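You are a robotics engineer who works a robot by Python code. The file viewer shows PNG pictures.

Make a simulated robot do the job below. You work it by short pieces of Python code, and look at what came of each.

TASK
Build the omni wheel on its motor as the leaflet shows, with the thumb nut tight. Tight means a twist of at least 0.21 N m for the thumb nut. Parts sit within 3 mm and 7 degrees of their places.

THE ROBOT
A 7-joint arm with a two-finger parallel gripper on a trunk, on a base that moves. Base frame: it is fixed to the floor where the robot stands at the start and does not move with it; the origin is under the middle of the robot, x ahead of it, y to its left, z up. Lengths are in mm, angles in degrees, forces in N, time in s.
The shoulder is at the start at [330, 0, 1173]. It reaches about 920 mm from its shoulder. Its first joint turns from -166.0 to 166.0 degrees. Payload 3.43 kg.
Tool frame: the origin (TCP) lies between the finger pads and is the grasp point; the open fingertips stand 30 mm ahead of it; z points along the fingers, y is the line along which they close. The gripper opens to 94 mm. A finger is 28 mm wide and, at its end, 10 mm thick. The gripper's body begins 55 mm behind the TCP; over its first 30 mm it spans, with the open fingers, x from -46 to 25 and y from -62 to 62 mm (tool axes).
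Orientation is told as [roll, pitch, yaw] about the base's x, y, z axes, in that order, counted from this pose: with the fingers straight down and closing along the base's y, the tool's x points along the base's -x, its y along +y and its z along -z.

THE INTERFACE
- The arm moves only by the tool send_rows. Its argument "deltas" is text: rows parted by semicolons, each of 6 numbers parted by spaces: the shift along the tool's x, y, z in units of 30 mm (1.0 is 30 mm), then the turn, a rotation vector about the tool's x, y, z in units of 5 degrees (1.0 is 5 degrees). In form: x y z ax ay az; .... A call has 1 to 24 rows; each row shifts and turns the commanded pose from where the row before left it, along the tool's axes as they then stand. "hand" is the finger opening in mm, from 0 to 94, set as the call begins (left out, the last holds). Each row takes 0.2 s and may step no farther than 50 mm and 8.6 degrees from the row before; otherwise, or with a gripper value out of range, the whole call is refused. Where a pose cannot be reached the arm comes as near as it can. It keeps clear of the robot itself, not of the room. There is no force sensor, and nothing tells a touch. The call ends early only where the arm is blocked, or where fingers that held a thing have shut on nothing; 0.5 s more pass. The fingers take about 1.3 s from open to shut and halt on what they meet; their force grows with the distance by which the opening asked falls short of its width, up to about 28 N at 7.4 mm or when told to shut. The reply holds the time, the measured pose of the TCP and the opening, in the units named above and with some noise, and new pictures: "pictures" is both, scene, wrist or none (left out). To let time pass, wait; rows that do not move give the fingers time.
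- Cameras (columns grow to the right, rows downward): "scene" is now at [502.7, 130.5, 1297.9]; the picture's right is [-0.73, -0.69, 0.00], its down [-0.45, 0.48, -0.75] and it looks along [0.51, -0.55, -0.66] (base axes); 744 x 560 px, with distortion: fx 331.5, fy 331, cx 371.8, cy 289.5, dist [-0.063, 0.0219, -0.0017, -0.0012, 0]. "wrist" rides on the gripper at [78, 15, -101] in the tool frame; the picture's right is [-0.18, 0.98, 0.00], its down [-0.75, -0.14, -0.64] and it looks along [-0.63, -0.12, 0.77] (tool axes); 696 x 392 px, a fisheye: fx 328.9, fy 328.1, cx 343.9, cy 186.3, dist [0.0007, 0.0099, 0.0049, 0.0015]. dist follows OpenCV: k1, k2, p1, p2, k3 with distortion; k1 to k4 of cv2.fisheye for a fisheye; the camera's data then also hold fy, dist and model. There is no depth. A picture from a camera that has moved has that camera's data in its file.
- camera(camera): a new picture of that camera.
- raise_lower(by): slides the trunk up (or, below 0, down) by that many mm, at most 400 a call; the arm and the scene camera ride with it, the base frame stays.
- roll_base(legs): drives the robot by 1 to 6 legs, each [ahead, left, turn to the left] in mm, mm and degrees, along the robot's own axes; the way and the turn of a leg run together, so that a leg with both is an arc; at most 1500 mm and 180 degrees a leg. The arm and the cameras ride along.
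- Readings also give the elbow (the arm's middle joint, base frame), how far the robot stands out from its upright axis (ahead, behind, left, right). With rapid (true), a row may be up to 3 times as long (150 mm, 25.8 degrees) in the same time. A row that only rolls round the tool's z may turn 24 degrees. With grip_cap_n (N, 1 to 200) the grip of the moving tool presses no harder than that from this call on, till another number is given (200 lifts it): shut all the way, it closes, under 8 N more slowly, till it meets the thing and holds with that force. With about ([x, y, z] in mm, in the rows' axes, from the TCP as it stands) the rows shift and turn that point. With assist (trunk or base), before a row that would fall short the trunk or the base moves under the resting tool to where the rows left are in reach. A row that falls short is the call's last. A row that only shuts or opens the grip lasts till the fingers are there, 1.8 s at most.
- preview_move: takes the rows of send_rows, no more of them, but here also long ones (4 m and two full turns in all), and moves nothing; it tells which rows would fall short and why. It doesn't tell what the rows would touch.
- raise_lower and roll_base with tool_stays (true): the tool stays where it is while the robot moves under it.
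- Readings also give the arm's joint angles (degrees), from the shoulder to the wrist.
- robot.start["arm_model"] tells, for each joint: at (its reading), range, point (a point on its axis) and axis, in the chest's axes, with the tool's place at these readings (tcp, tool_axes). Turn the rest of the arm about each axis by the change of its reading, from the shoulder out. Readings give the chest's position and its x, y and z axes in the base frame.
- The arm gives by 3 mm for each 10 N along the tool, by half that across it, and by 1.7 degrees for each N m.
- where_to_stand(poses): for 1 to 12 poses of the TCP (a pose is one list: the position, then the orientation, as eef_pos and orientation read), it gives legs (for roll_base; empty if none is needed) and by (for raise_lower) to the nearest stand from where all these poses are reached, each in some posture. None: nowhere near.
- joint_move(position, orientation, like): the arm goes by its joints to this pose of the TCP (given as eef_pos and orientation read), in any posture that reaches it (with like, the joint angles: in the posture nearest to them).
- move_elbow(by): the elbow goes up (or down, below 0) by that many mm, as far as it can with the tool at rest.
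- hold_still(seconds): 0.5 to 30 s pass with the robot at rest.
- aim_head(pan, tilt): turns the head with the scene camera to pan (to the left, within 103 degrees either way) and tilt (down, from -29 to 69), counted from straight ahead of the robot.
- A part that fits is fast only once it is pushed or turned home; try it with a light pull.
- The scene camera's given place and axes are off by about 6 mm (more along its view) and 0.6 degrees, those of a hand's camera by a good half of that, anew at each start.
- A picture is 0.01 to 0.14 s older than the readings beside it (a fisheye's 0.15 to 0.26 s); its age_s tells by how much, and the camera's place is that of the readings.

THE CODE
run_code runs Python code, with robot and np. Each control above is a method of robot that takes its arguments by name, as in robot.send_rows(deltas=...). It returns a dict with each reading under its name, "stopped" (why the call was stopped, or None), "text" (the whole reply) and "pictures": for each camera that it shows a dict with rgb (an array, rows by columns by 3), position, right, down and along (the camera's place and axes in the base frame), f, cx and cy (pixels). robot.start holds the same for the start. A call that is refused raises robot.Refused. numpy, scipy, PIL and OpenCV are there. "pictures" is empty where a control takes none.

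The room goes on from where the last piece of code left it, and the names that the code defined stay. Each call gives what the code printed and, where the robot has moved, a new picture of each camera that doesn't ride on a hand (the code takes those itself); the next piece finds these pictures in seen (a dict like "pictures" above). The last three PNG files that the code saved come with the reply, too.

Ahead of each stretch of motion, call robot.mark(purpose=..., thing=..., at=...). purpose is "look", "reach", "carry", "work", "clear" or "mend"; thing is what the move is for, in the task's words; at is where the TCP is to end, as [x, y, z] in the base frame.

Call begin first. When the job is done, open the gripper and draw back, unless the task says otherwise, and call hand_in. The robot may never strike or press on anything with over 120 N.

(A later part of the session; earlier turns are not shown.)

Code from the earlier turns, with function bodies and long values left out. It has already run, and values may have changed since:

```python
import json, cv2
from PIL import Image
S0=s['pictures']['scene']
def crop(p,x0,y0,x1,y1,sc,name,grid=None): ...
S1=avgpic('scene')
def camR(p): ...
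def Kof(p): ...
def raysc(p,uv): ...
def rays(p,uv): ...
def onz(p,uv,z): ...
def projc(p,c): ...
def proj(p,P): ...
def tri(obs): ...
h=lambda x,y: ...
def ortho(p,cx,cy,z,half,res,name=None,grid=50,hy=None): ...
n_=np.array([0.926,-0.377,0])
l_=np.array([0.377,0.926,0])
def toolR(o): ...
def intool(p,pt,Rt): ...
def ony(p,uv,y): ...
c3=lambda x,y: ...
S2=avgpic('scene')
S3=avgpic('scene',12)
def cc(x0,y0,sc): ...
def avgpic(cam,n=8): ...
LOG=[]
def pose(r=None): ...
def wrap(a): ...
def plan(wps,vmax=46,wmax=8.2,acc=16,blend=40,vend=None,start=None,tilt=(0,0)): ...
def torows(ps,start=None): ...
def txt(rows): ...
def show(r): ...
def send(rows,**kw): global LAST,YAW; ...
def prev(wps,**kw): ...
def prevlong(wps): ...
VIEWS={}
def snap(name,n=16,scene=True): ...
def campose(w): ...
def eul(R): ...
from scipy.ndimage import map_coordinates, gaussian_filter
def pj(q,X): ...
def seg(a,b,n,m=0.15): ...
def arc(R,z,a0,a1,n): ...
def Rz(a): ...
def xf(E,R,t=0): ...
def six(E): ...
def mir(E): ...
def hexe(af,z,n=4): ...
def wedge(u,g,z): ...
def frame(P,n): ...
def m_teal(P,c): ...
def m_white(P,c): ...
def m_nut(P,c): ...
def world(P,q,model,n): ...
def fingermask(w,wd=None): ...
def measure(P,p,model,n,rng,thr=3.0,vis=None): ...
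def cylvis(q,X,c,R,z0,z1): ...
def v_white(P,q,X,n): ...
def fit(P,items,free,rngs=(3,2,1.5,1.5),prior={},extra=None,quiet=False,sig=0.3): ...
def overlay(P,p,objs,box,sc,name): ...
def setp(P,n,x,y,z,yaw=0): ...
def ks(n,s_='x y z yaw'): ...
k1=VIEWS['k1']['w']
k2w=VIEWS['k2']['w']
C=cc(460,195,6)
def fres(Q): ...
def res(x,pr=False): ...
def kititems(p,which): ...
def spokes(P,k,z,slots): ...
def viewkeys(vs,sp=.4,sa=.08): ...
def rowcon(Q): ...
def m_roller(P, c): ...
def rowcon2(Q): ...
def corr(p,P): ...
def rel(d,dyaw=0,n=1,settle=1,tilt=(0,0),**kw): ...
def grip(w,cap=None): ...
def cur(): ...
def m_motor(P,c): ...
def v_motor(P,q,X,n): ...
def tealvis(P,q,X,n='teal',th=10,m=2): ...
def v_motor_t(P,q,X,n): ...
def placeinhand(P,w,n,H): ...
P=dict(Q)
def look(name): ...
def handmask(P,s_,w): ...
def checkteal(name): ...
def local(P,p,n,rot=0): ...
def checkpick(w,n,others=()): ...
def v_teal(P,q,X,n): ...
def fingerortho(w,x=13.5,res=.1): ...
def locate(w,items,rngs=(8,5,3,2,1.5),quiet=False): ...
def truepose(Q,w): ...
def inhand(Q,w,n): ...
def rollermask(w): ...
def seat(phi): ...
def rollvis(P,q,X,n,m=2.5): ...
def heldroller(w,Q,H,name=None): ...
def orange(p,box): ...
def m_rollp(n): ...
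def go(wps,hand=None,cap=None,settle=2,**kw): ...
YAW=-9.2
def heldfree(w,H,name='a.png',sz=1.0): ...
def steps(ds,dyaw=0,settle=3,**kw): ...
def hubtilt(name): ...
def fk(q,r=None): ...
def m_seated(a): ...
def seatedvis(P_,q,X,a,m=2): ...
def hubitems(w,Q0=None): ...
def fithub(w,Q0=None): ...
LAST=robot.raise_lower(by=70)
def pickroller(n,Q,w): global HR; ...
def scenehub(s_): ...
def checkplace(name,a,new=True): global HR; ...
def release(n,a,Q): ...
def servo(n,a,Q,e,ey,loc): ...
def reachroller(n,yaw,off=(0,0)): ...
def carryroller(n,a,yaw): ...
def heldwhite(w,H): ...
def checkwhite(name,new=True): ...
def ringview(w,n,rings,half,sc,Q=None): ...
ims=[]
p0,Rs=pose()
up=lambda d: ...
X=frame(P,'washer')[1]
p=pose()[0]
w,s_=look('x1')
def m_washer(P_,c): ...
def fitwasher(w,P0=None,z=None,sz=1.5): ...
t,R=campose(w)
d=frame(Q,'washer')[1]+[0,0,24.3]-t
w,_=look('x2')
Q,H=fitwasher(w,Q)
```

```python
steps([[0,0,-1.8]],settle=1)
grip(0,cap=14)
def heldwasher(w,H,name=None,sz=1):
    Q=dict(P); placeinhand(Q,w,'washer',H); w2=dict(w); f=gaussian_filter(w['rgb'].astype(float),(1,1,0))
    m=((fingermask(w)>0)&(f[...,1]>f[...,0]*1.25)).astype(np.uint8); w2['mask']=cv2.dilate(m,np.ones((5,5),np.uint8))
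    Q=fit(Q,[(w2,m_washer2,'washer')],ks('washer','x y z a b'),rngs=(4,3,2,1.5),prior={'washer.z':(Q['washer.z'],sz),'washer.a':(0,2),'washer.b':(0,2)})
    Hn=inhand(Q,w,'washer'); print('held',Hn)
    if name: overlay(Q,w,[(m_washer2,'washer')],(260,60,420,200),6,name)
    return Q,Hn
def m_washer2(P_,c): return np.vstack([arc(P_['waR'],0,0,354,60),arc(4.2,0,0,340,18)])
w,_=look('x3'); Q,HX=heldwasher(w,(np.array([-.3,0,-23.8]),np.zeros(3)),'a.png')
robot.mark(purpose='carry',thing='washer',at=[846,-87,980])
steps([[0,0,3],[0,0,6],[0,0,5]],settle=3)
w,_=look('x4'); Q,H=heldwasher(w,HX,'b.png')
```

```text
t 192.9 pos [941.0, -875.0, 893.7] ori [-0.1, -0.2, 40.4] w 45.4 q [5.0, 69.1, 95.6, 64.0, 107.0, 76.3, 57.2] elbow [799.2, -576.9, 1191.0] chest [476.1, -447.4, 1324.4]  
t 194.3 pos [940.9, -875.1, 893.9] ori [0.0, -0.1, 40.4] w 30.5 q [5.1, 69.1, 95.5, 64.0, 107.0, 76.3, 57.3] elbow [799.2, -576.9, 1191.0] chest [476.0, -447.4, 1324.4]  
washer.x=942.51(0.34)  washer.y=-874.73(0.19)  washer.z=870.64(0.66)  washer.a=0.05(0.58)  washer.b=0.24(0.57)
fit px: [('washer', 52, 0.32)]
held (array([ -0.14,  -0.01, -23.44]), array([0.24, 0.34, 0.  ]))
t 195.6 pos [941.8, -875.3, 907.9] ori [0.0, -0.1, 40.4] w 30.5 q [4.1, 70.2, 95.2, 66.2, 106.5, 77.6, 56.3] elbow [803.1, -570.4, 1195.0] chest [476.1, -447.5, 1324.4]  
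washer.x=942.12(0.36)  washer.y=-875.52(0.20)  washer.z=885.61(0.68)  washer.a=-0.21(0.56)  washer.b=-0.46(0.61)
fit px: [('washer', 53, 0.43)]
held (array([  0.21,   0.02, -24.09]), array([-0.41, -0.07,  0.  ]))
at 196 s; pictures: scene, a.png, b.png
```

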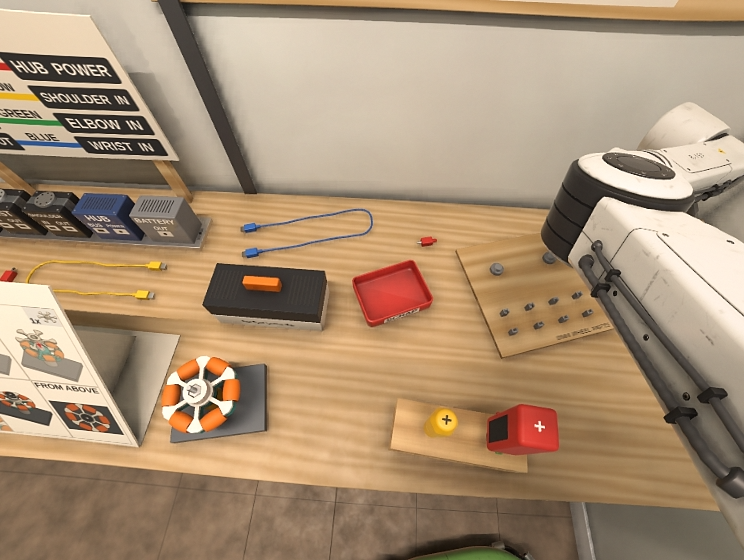

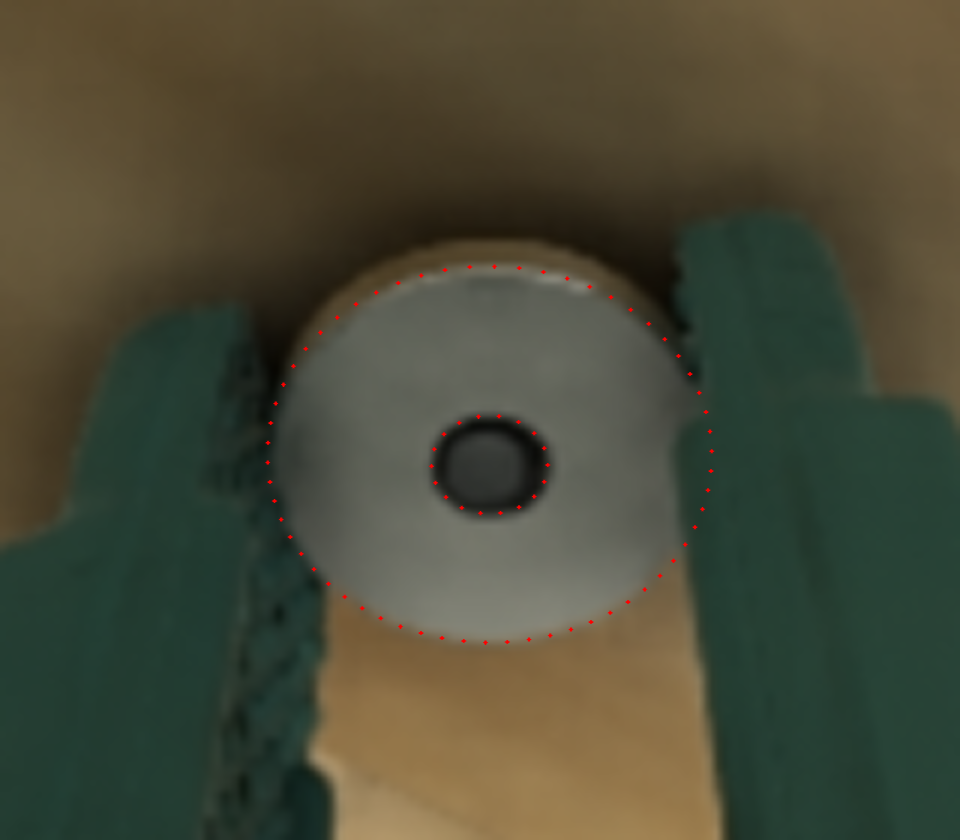

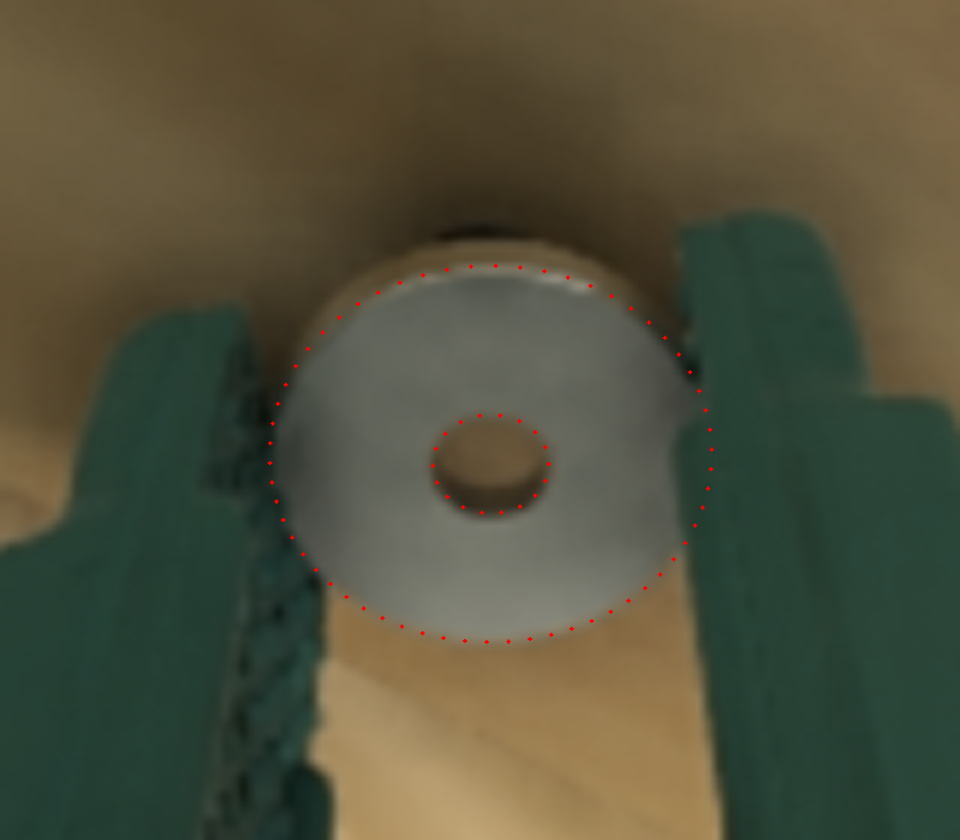

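```python
HX=(np.array([0.0,0,-23.75]),np.zeros(3))
x,y=pose()[0][:2]; yw=48.0
go([[x,y+10,985,YAW],[885,-450,1020,44],[846.3,-88,1030,yw],[846.3,-88,1005,yw]],blend=40,acc=14,vend=12,settle=3)
def fitwheel(w,Q0,n,th):
    c=(Q0[n+'.x'],Q0[n+'.y']); z=Q0[n+'.z']
    def vis(P_,q,X,nm):
        cc_=(P_[nm+'.x'],P_[nm+'.y']); r_=np.hypot(X[:,0]-cc_[0],X[:,1]-cc_[1])
        ok=v_white(P_,q,X,nm)&cylvis(q,X,c,18,z-th,z+.5)&cylvis(q,X,cc_,5.5,P_[nm+'.z']+13,P_[nm+'.z']+32)&((r_<35)|(r_>53.5))
        if n=='nut': ok&=(r_>20)&cylvis(q,X,cc_,18,P_[nm+'.z']+13,P_[nm+'.z']+18)
        return ok
    it=[(w,m_white,'white',vis)]; pr={'white.yaw':(P['white.yaw'],2),'white.z':(937.3,2)}
    Q=dict(Q0); Q.update({k:v for k,v in P.items() if k.startswith('white.')})
    Q=fit(Q,it,ks('white','x y z'),rngs=(8,6,4),prior=pr,quiet=True,sig=1.5)
    return fit(Q,it,ks('white'),rngs=(4,3,2,1.5),prior=pr)
def m_pin(P_,c): return arc(2.9,31.7,0,340,18)
def checkwasher(name,new=True):
    w=look(name)[0] if new else VIEWS[name]['w']
    Q0,H=heldwasher(w,HX,sz=.15); Q=fitwheel(w,Q0,'washer',4.5)
    e=frame(Q,'washer')[1]-frame(Q,'white')[1]; print('>>> washer-white',e,'bottom over pin top %.1f, over boss %.1f'%(e[2]-4-31.7,e[2]-4-13.2))
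    overlay(Q,w,[(m_white,'white'),(m_washer2,'washer'),(m_pin,'white')],(200,0,500,220),4,'a.png'); crop(w,260,50,420,200,6,'b.png')
    return Q,e,H
Q,e,H=checkwasher('x5')
```

```text
t 200.7 pos [846.5, -87.5, 1004.3] ori [-0.2, -0.1, 48.1] w 30.5 q [-101.1, 83.6, 102.8, 108.0, 100.1, 79.7, 113.3] elbow [504.0, -79.8, 1273.7] chest [476.0, -447.1, 1324.4]  
t 201.2 pos [846.5, -87.7, 1004.4] ori [-0.2, -0.1, 48.1] w 30.5 q [-101.1, 83.6, 102.8, 108.0, 100.1, 79.7, 113.3] elbow [504.0, -79.8, 1273.7] chest [476.0, -447.2, 1324.4]  
   rows 23 err [ 0.2  0.3 -0.6] 0.1
washer.x=845.72(0.08)  washer.y=-87.22(0.07)  washer.z=982.00(0.15)  washer.a=-0.01(0.40)  washer.b=1.21(0.38)
fit px: [('washer', 51, 0.51)]
held (array([  0.12,  -0.28, -23.77]), array([1.2 , 0.88, 0.01]))
white.x=845.27(0.06)  white.y=-86.94(0.05)  white.z=938.59(0.16)  white.yaw=-11.99(0.08)
fit px: [('white', 83, 0.24)]
>>> washer-white [ 0.45 -0.28 43.41] bottom over pin top 7.7, over boss 26.2
at 201 s; pictures: scene, a.png, b.png
```

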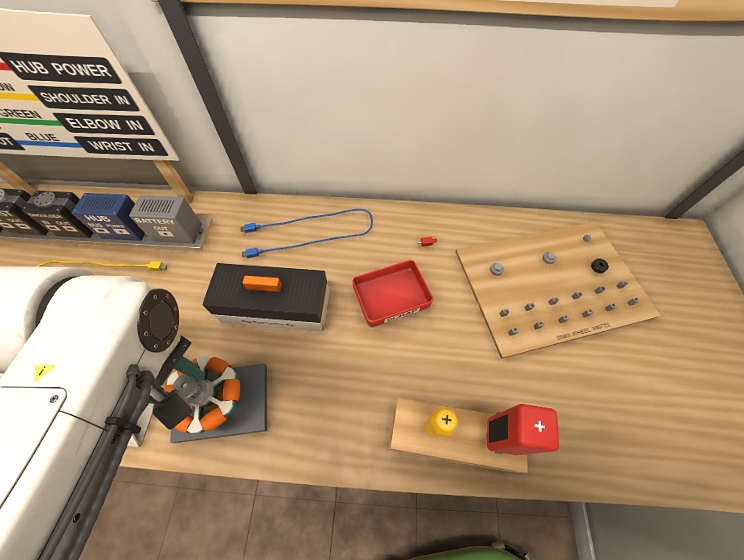

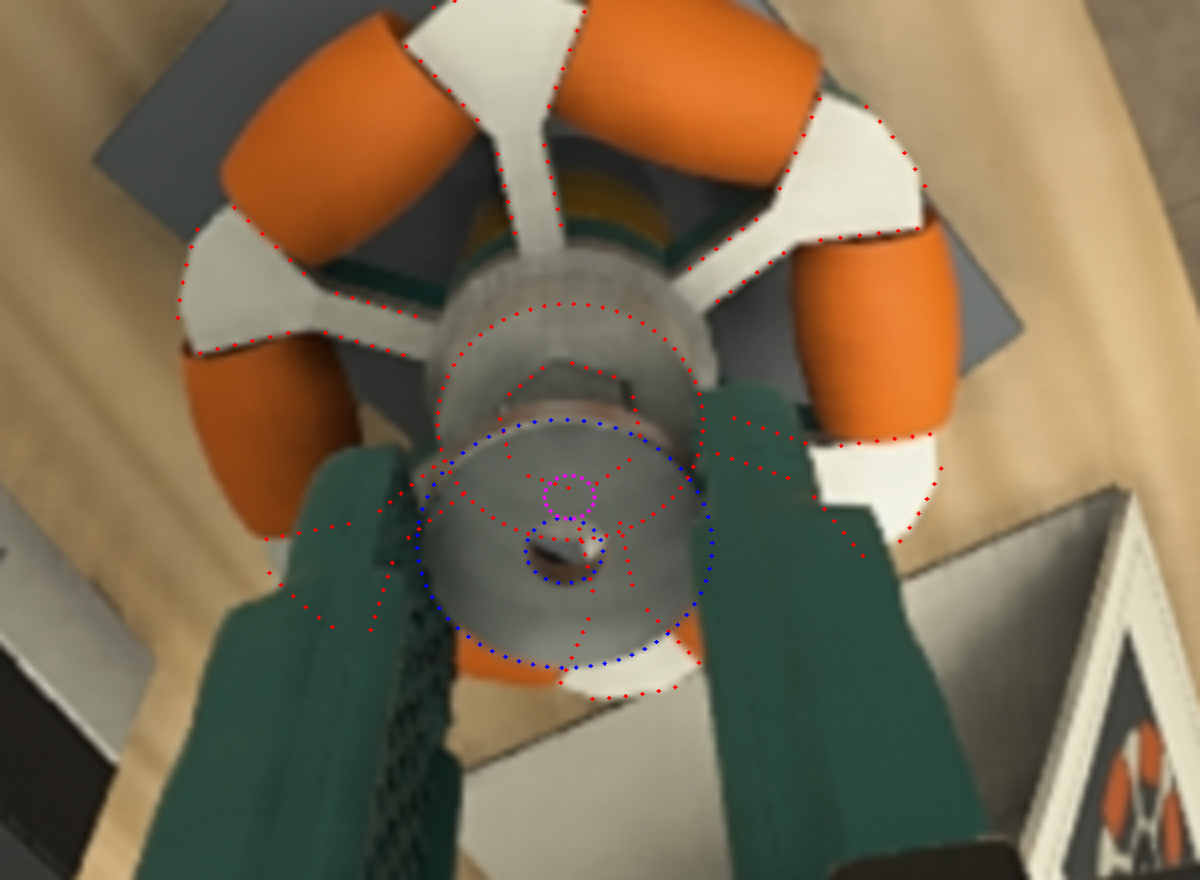

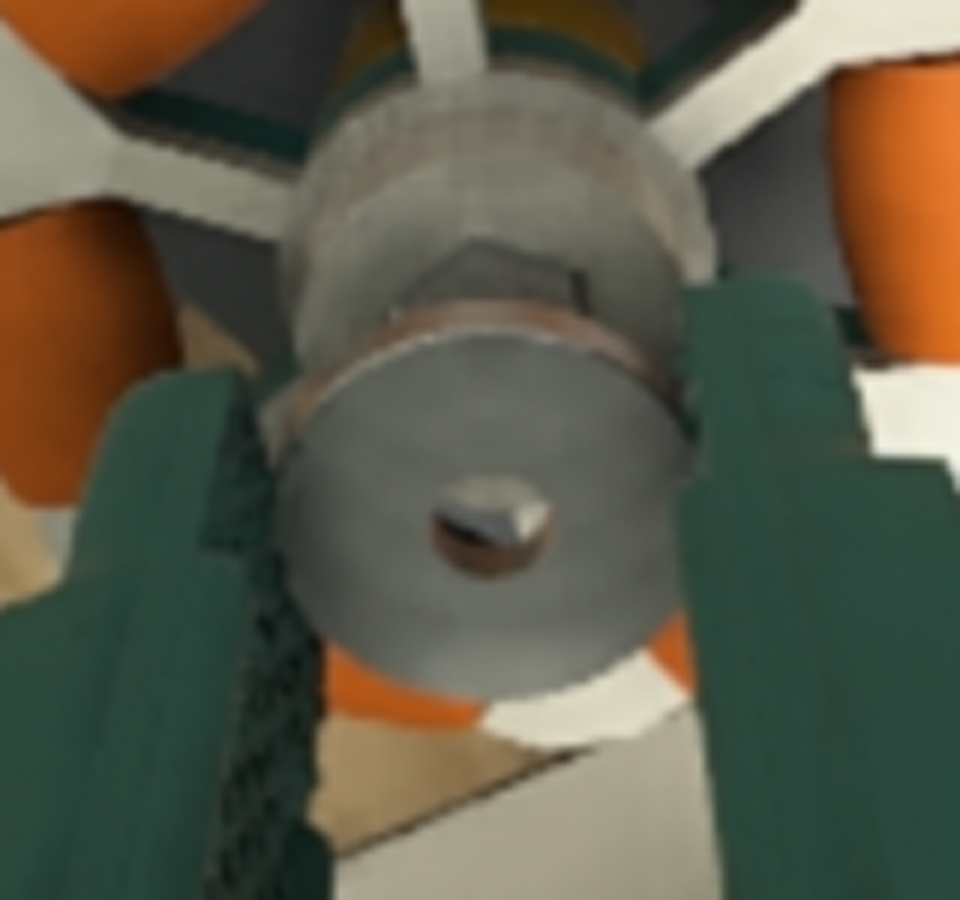

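```python
def checkwasher(name,new=True):
    w=look(name)[0] if new else VIEWS[name]['w']
    _,H=heldwasher(w,HX,sz=.15); Q0=dict(P); placeinhand(Q0,w,'washer',HX); Q=fitwheel(w,Q0,'washer',4.5)
    e=frame(Q,'washer')[1]-frame(Q,'white')[1]; print('>>> washer-white',e,'bottom over pin top %.1f, over boss %.1f'%(e[2]-4-31.7,e[2]-4-13.2))
    overlay(Q,w,[(m_white,'white'),(m_washer2,'washer'),(m_pin,'white')],(200,0,500,220),4,'a.png'); crop(w,260,50,420,200,6,'b.png')
    return Q,e,H
steps([[-0.15,0.1,-3],[0,0,-3.3]],settle=3)
Q,e,H=checkwasher('x6')
```

```text
t 202.3 pos [845.4, -87.1, 998.7] ori [-0.2, -0.1, 48.1] w 30.5 q [-101.1, 83.2, 103.3, 107.7, 100.6, 79.3, 113.4] elbow [504.9, -81.4, 1271.5] chest [476.0, -447.2, 1324.4]  
washer.x=845.98(0.08)  washer.y=-87.58(0.06)  washer.z=976.62(0.15)  washer.a=-0.02(0.38)  washer.b=-0.07(0.36)
fit px: [('washer', 56, 0.33)]
held (array([ -0.  ,  -0.09, -23.73]), array([ 0.21, -0.05, -0.  ]))
white.x=846.42(0.06)  white.y=-87.78(0.07)  white.z=938.61(0.15)  white.yaw=-12.08(0.09)
fit px: [('white', 72, 0.2)]
>>> washer-white [-0.51  0.26 37.99] bottom over pin top 2.3, over boss 20.8
at 202 s; pictures: scene, a.png, b.png
```

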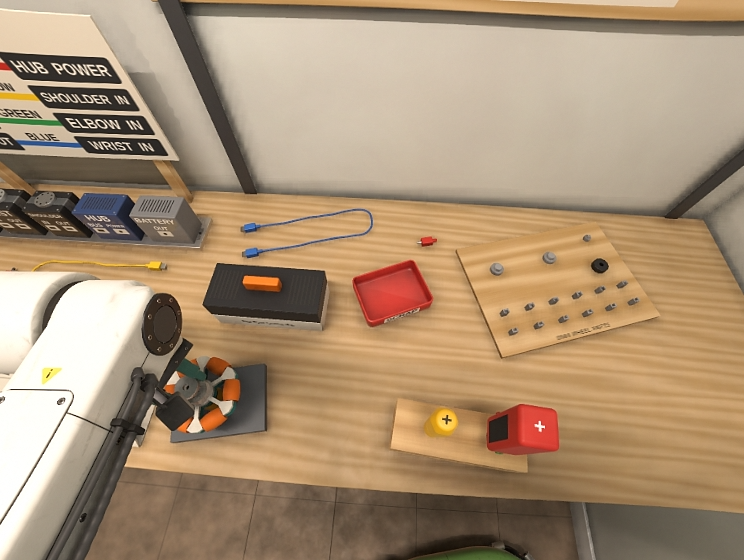

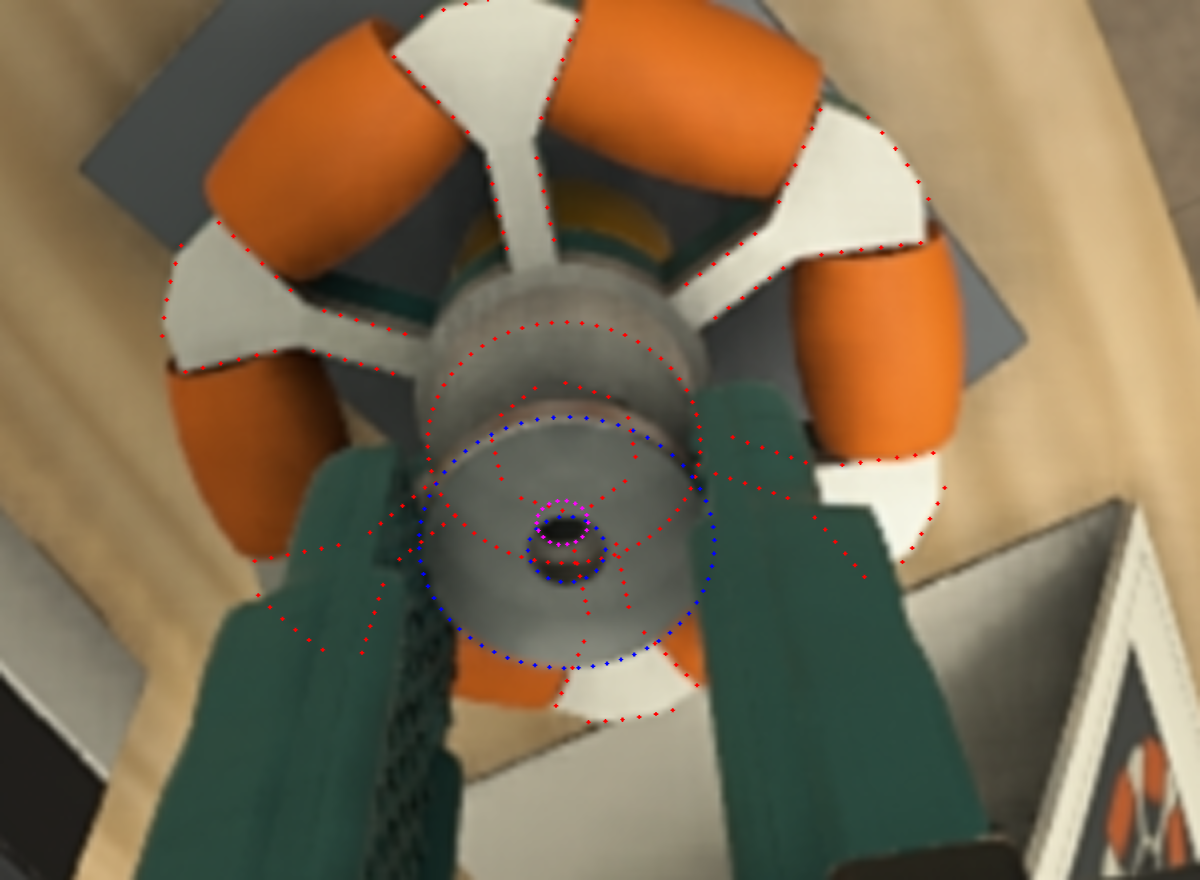

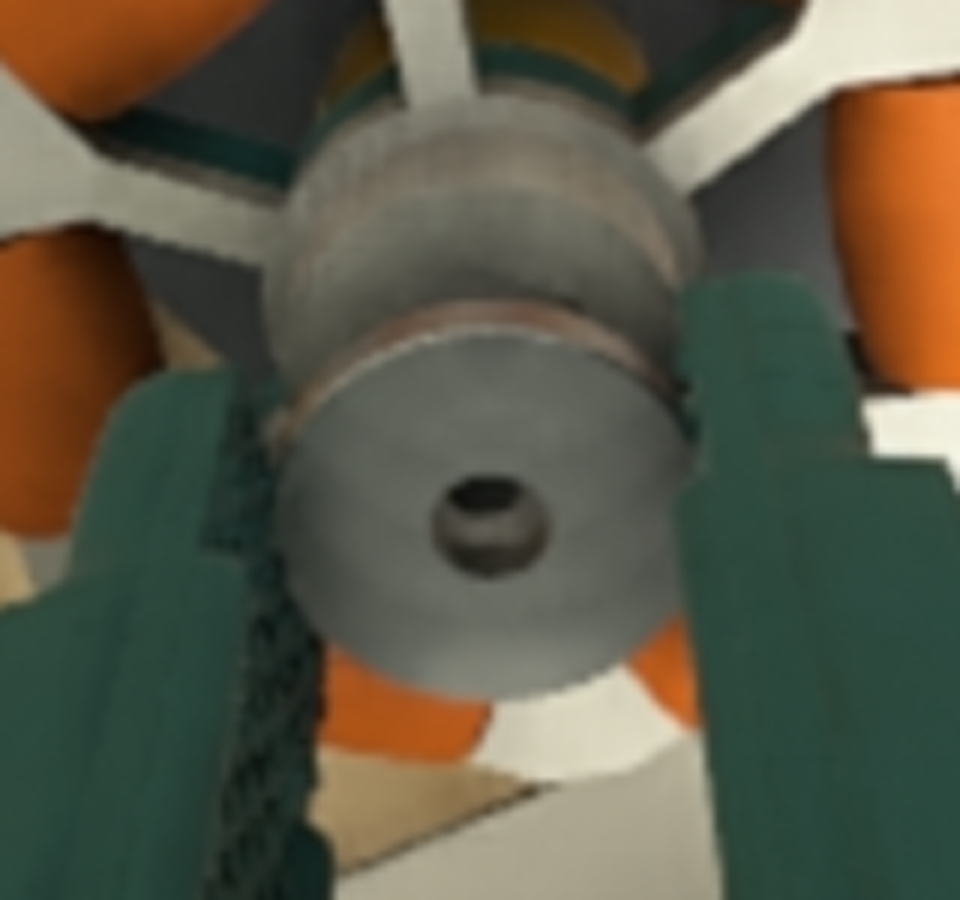

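```python
steps([[0.3,-0.15,-1.5],[0,0,-2],[0,0,-2.5]],settle=2)
Q,e,H=checkwasher('x7')
if e[2]<33.2 and max(abs(H[1]))<2.5:
    dz=21.0-e[2]; steps([[0,0,dz*.3],[0,0,dz*.4],[0,0,dz*.3]],settle=2)
    Q,e,H=checkwasher('x8')
```

```text
t 203.4 pos [845.6, -88.3, 992.7] ori [-0.2, -0.1, 48.1] w 30.5 q [-100.8, 82.7, 104.0, 107.2, 101.3, 78.8, 113.4] elbow [507.6, -79.3, 1263.6] chest [475.9, -447.2, 1324.4]  
washer.x=847.07(0.08)  washer.y=-88.23(0.07)  washer.z=968.98(0.15)  washer.a=0.74(0.38)  washer.b=1.86(0.37)
fit px: [('washer', 50, 0.44)]
held (array([  0.11,  -0.45, -23.77]), array([2.11, 0.69, 0.01]))
white.x=846.02(0.06)  white.y=-87.59(0.06)  white.z=938.21(0.15)  white.yaw=-11.92(0.09)
fit px: [('white', 76, 0.21)]
>>> washer-white [ 0.64 -0.42 30.79] bottom over pin top -4.9, over boss 13.6
t 204.5 pos [845.8, -87.7, 981.9] ori [-0.1, 0.0, 48.1] w 30.5 q [-100.4, 81.9, 104.8, 106.4, 102.0, 78.2, 113.6] elbow [510.2, -83.2, 1260.6] chest [475.8, -447.1, 1324.4]  
washer.x=846.12(0.08)  washer.y=-86.72(0.07)  washer.z=959.18(0.15)  washer.a=1.27(0.39)  washer.b=2.24(0.35)
fit px: [('washer', 46, 0.34)]
held (array([  0.15,  -0.4 , -23.76]), array([2.63, 0.49, 0.01]))
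white.x=844.93(0.05)  white.y=-86.33(0.05)  white.z=938.18(0.12)  white.yaw=-12.05(0.07)
fit px: [('white', 69, 0.18)]
>>> washer-white [ 0.8  -0.23 21.02] bottom over pin top -14.7, over boss 3.8
at 205 s; pictures: scene, a.png, b.png
```

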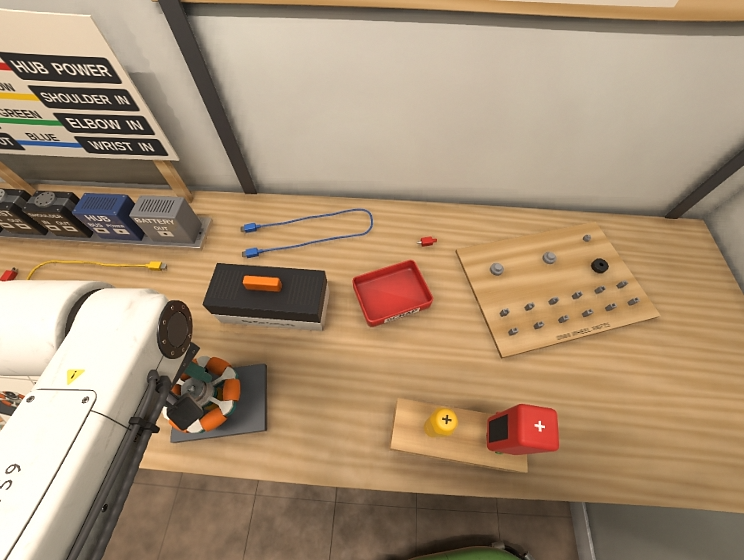

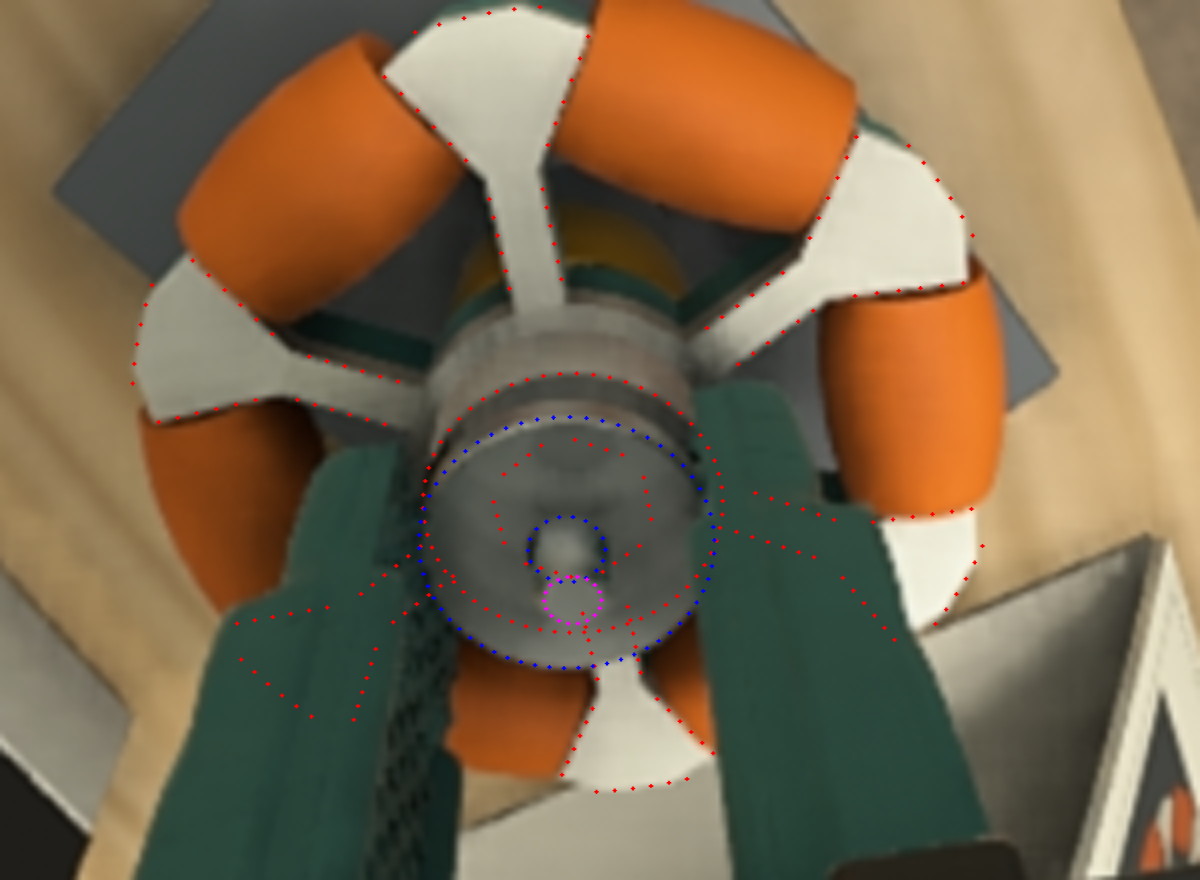

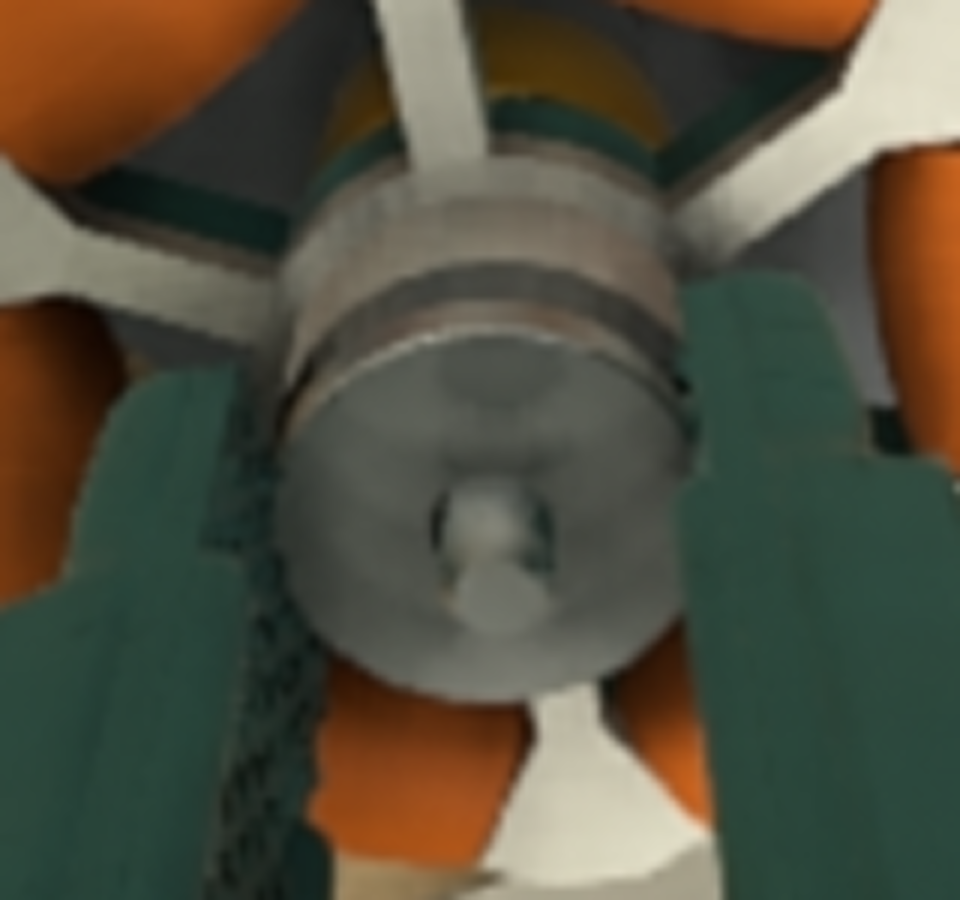

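```python
robot.mark(purpose='clear',thing='washer',at=[846,-88,1020])
send([np.zeros(6)]*3,hand=44)
w,s_=look('x9'); Q0=dict(P); setp(Q0,'washer',Q['white.x'],Q['white.y'],Q['white.z']+17.2)
Q=fitwheel(w,Q0,'washer',4.5); setp(Q,'washer',Q['white.x'],Q['white.y'],Q['white.z']+17.2)
Q=fit(Q,[(w,m_washer,'washer')],ks('washer','x y z'),prior={k:(Q[k],.25) for k in ks('washer','x y')}); print(frame(Q,'washer')[1]-frame(Q,'white')[1])
overlay(Q,w,[(m_white,'white'),(m_washer2,'washer'),(m_pin,'white')],(250,40,430,200),6,'a.png')
ims=[]
for v in (VIEWS['x1']['w'],k2w):
    Qn=fit(P,[(v,m_nut,'nut')],ks('nut','x y'),rngs=(8,5,3,2),quiet=True)
    ims.append((255*(ortho(local(Qn,v,'nut'),0,0,0,20,.06,None,5)/255.)**.6).astype(np.uint8))
Image.fromarray(np.hstack(ims)).save('b.png')
```

```text
t 205.9 pos [846.4, -88.2, 981.5] ori [-0.1, 0.0, 48.1] w 44.4 q [-100.3, 81.9, 104.8, 106.3, 102.0, 78.2, 113.6] elbow [510.1, -82.8, 1262.0] chest [476.0, -447.2, 1324.4]  
white.x=845.15(0.06)  white.y=-86.59(0.05)  white.z=938.06(0.13)  white.yaw=-11.98(0.06)
fit px: [('white', 60, 0.19)]
washer.x=845.43(0.12)  washer.y=-87.10(0.08)  washer.z=956.04(0.21)
fit px: [('washer', 48, 0.38)]
[ 0.27 -0.51 17.98]
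at 206 s; pictures: scene, a.png, b.png
```

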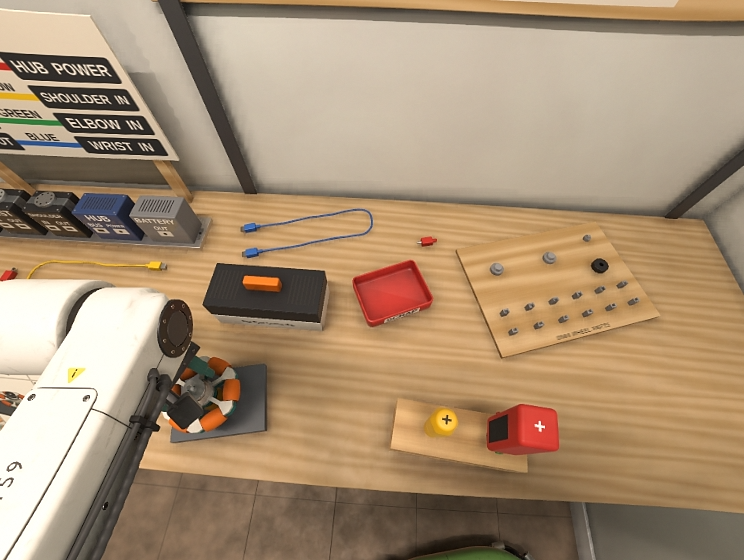

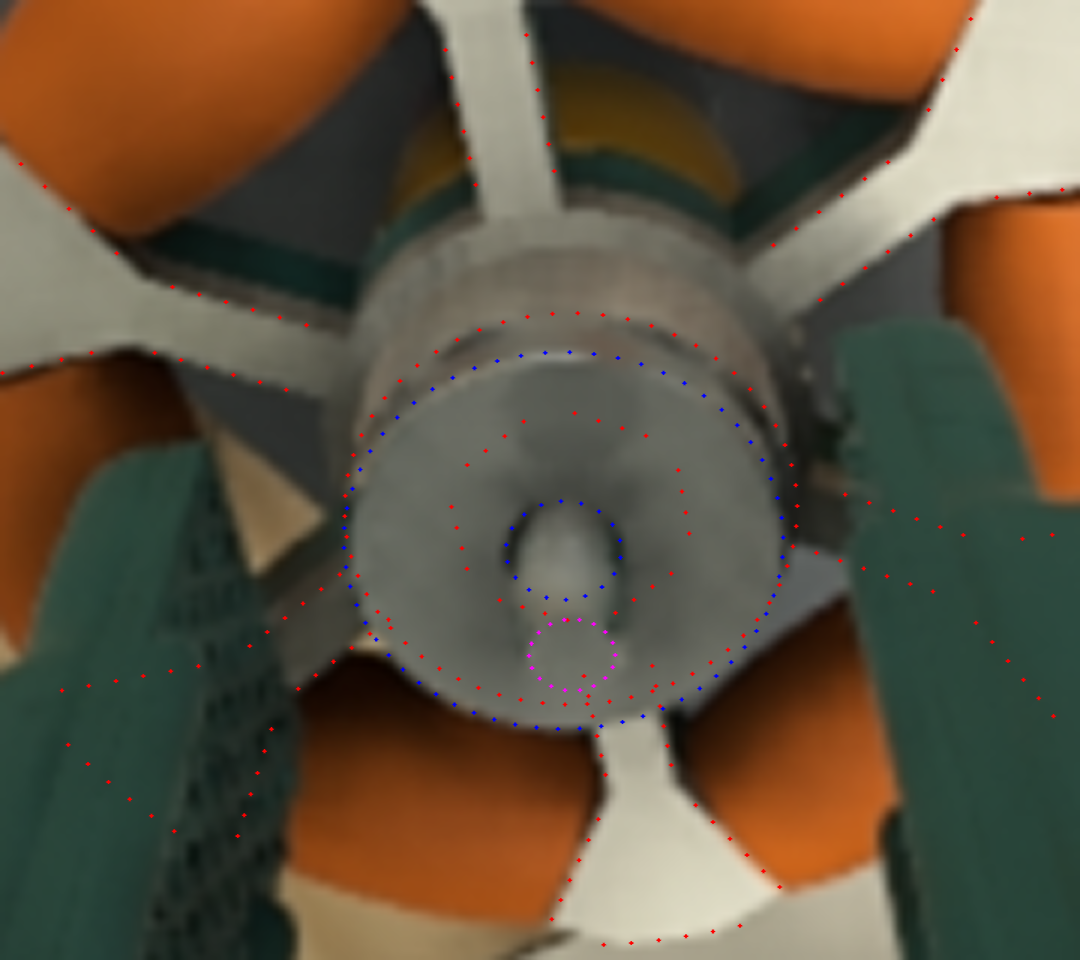

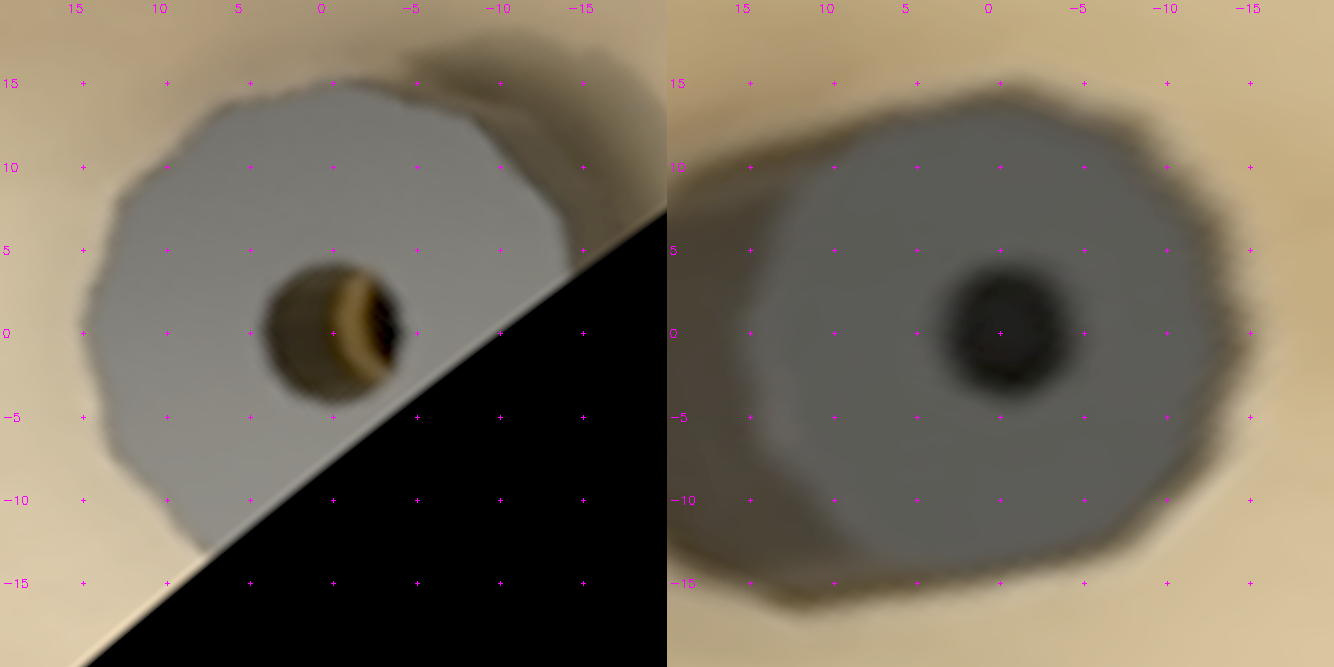

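```python
X=frame(P,'nut')[1]; robot.mark(purpose='reach',thing='thumb nut',at=[round(X[0]),round(X[1]),894])
p=pose()[0]
go([[p[0],p[1],1030,YAW],[862,-480,1025,125],[X[0]-4,X[1]+25,985,192],[X[0]-5,X[1]+3,920,192]],blend=35,vend=10,settle=3)
w,s_=look('n1')
def m_nut(P_,c):
    a=np.radians(np.arange(0,360,5)); r=P_['nR']+P_['nA']*np.cos(12*a)
    return np.vstack([np.c_[r*np.cos(a),r*np.sin(a),0*a,-np.sin(a),np.cos(a),0*a],arc(P_['nr'],0,0,340,18)])
P['nA']=.25; P['nut.yaw']=-3
Q=fit(P,[(w,m_nut,'nut')],ks('nut','x y'),rngs=(12,8,5,3),quiet=True)
Q=fit(Q,[(w,m_nut,'nut')],ks('nut')+['nA','nr'],rngs=(2,1.5),prior={'nut.z':(P['nut.z']+.7,.7)}); print(inhand(Q,w,'nut'))
Image.fromarray(ringview(w,'nut',[(15,0),(15,-10),(4.1,0)],45,8,Q)).save('a.png')
crop(s_,150,340,280,450,8,'c.png')
```

```text
t 210.9 pos [866.7, -849.9, 923.0] ori [-0.3, 0.1, -168.3] w 44.4 q [-5.1, 62.9, 91.6, 89.8, 117.1, 88.8, -107.4] elbow [801.2, -517.9, 1153.0] chest [476.0, -447.5, 1324.4]  
t 211.4 pos [866.7, -849.6, 922.9] ori [-0.3, 0.1, -168.3] w 44.4 q [-5.2, 62.8, 91.7, 89.9, 117.1, 88.7, -107.4] elbow [800.9, -516.8, 1151.1] chest [476.0, -447.4, 1324.3]  
   rows 23 err [-0.35  1.66  2.9 ] -0.3
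nut.x=869.23(0.34)  nut.y=-853.25(0.04)  nut.z=872.49(0.70)  nut.yaw=12.70(2.29)  nA=-0.03(0.04)  nr=4.19(0.05)
fit px: [('nut', 87, 0.33)]
(array([ -3.83,   3.82, -49.21]), array([  -0.25,    0.04, -179.  ]))
at 211 s; pictures: scene, a.png, c.png
```

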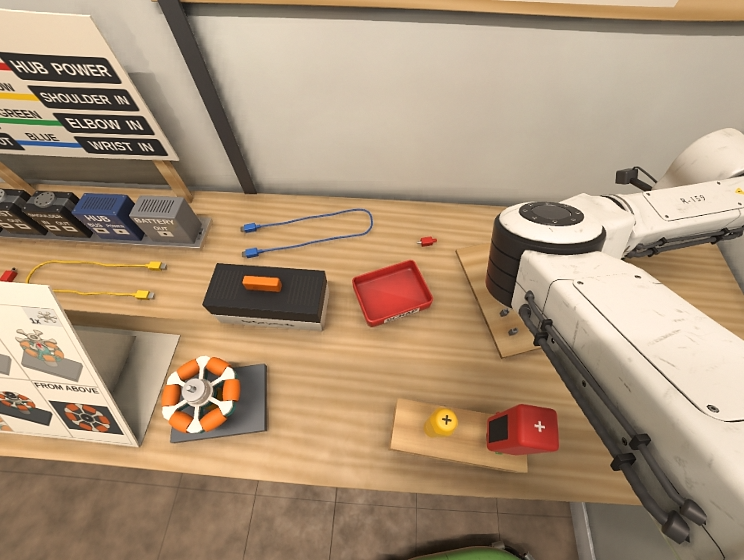

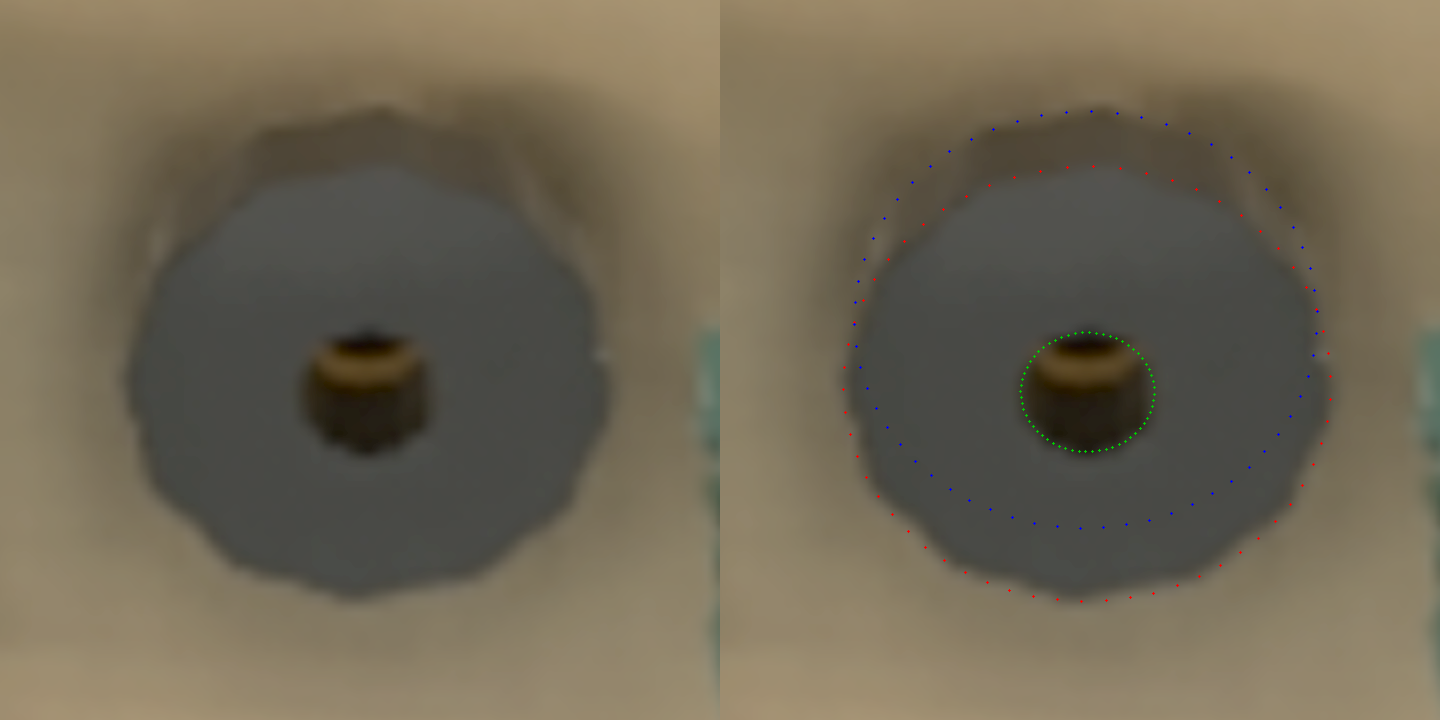

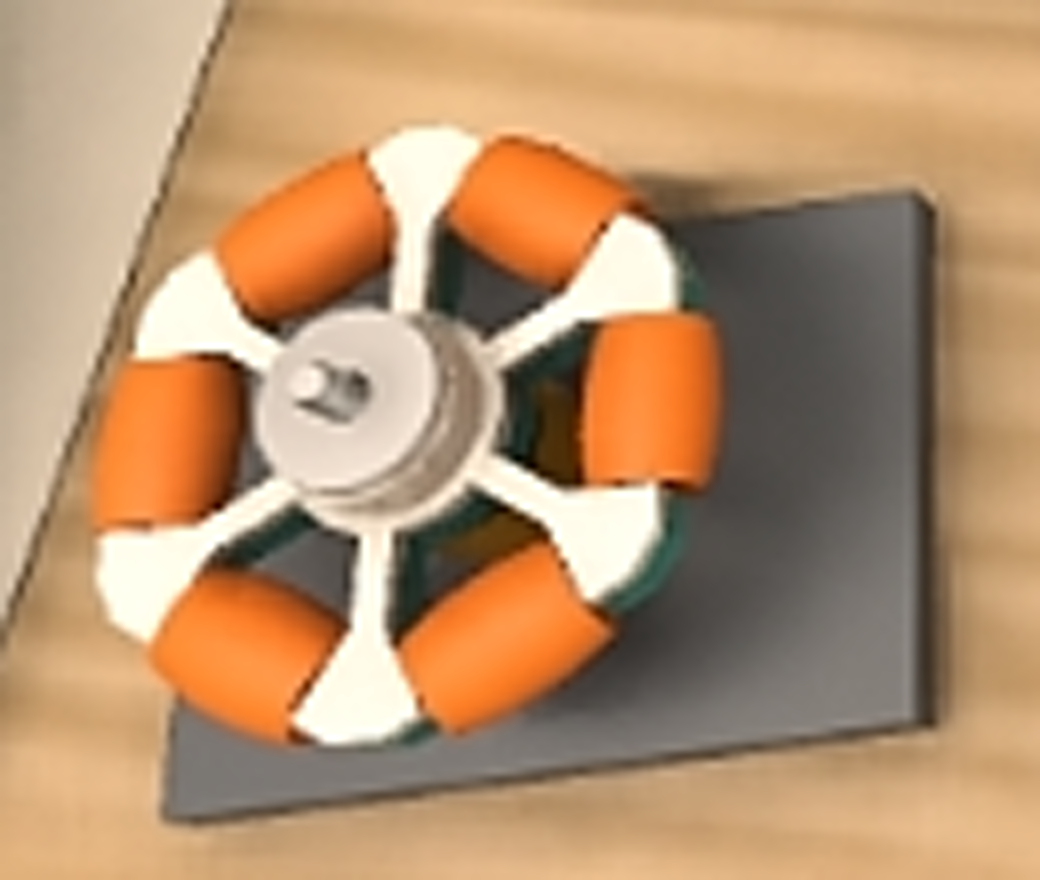

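```python
P.update(nA=.28,nR=14.72,nr=4.15); P['nut.yaw']=-3
def fitnut(w,P0,free='x y z',sz=1.0,rngs=(10,7,4,3,2,1.5),quiet=False):
    w2=dict(w); f=gaussian_filter(w['rgb'].astype(float),(1,1,0))
    w2['mask']=cv2.dilate(((fingermask(w)>0)&(f[...,1]>f[...,0]*1.25)).astype(np.uint8),np.ones((5,5),np.uint8))
    Q=fit(P0,[(w2,m_nut,'nut')],ks('nut',free),rngs=rngs,prior={'nut.z':(P0['nut.z'],sz)},quiet=quiet); H=inhand(Q,w,'nut'); print('nut rel hand',H); return Q,H
Q0=dict(P); Q0.update({k:Q[k] for k in ks('nut','x y z')}); Q,H=fitnut(w,Q0,rngs=(3,2,1.5))
t,R=campose(w); d=frame(Q,'nut')[1]+[0,0,23.2]-t; d[:2]*=.8
steps([d*[.6,.6,.2],d*[.4,.4,.3],d*[0,0,.3],d*[0,0,.2]],0.3,settle=3)
w,_=look('n2'); Q,H=fitnut(w,Q)
overlay(Q,w,[(m_nut,'nut')],(220,30,460,210),5,'a.png')
```

```text
nut.x=869.65(0.14)  nut.y=-853.24(0.03)  nut.z=873.40(0.26)
fit px: [('nut', 90, 0.23)]
nut rel hand (array([ -4.25,   3.89, -48.3 ]), array([ -0.25,  -0.03, 165.3 ]))
t 212.9 pos [869.9, -852.5, 895.9] ori [-0.3, 0.0, -167.9] w 44.4 q [-3.9, 61.4, 92.7, 85.9, 118.4, 85.9, -106.2] elbow [796.3, -519.5, 1146.5] chest [476.0, -447.4, 1324.3]  
nut.x=870.20(0.16)  nut.y=-853.59(0.03)  nut.z=874.24(0.23)
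fit px: [('nut', 87, 0.21)]
nut rel hand (array([ -1.45,   0.8 , -22.58]), array([ -0.28,  -0.04, 164.83]))
at 213 s; pictures: scene, a.png
```

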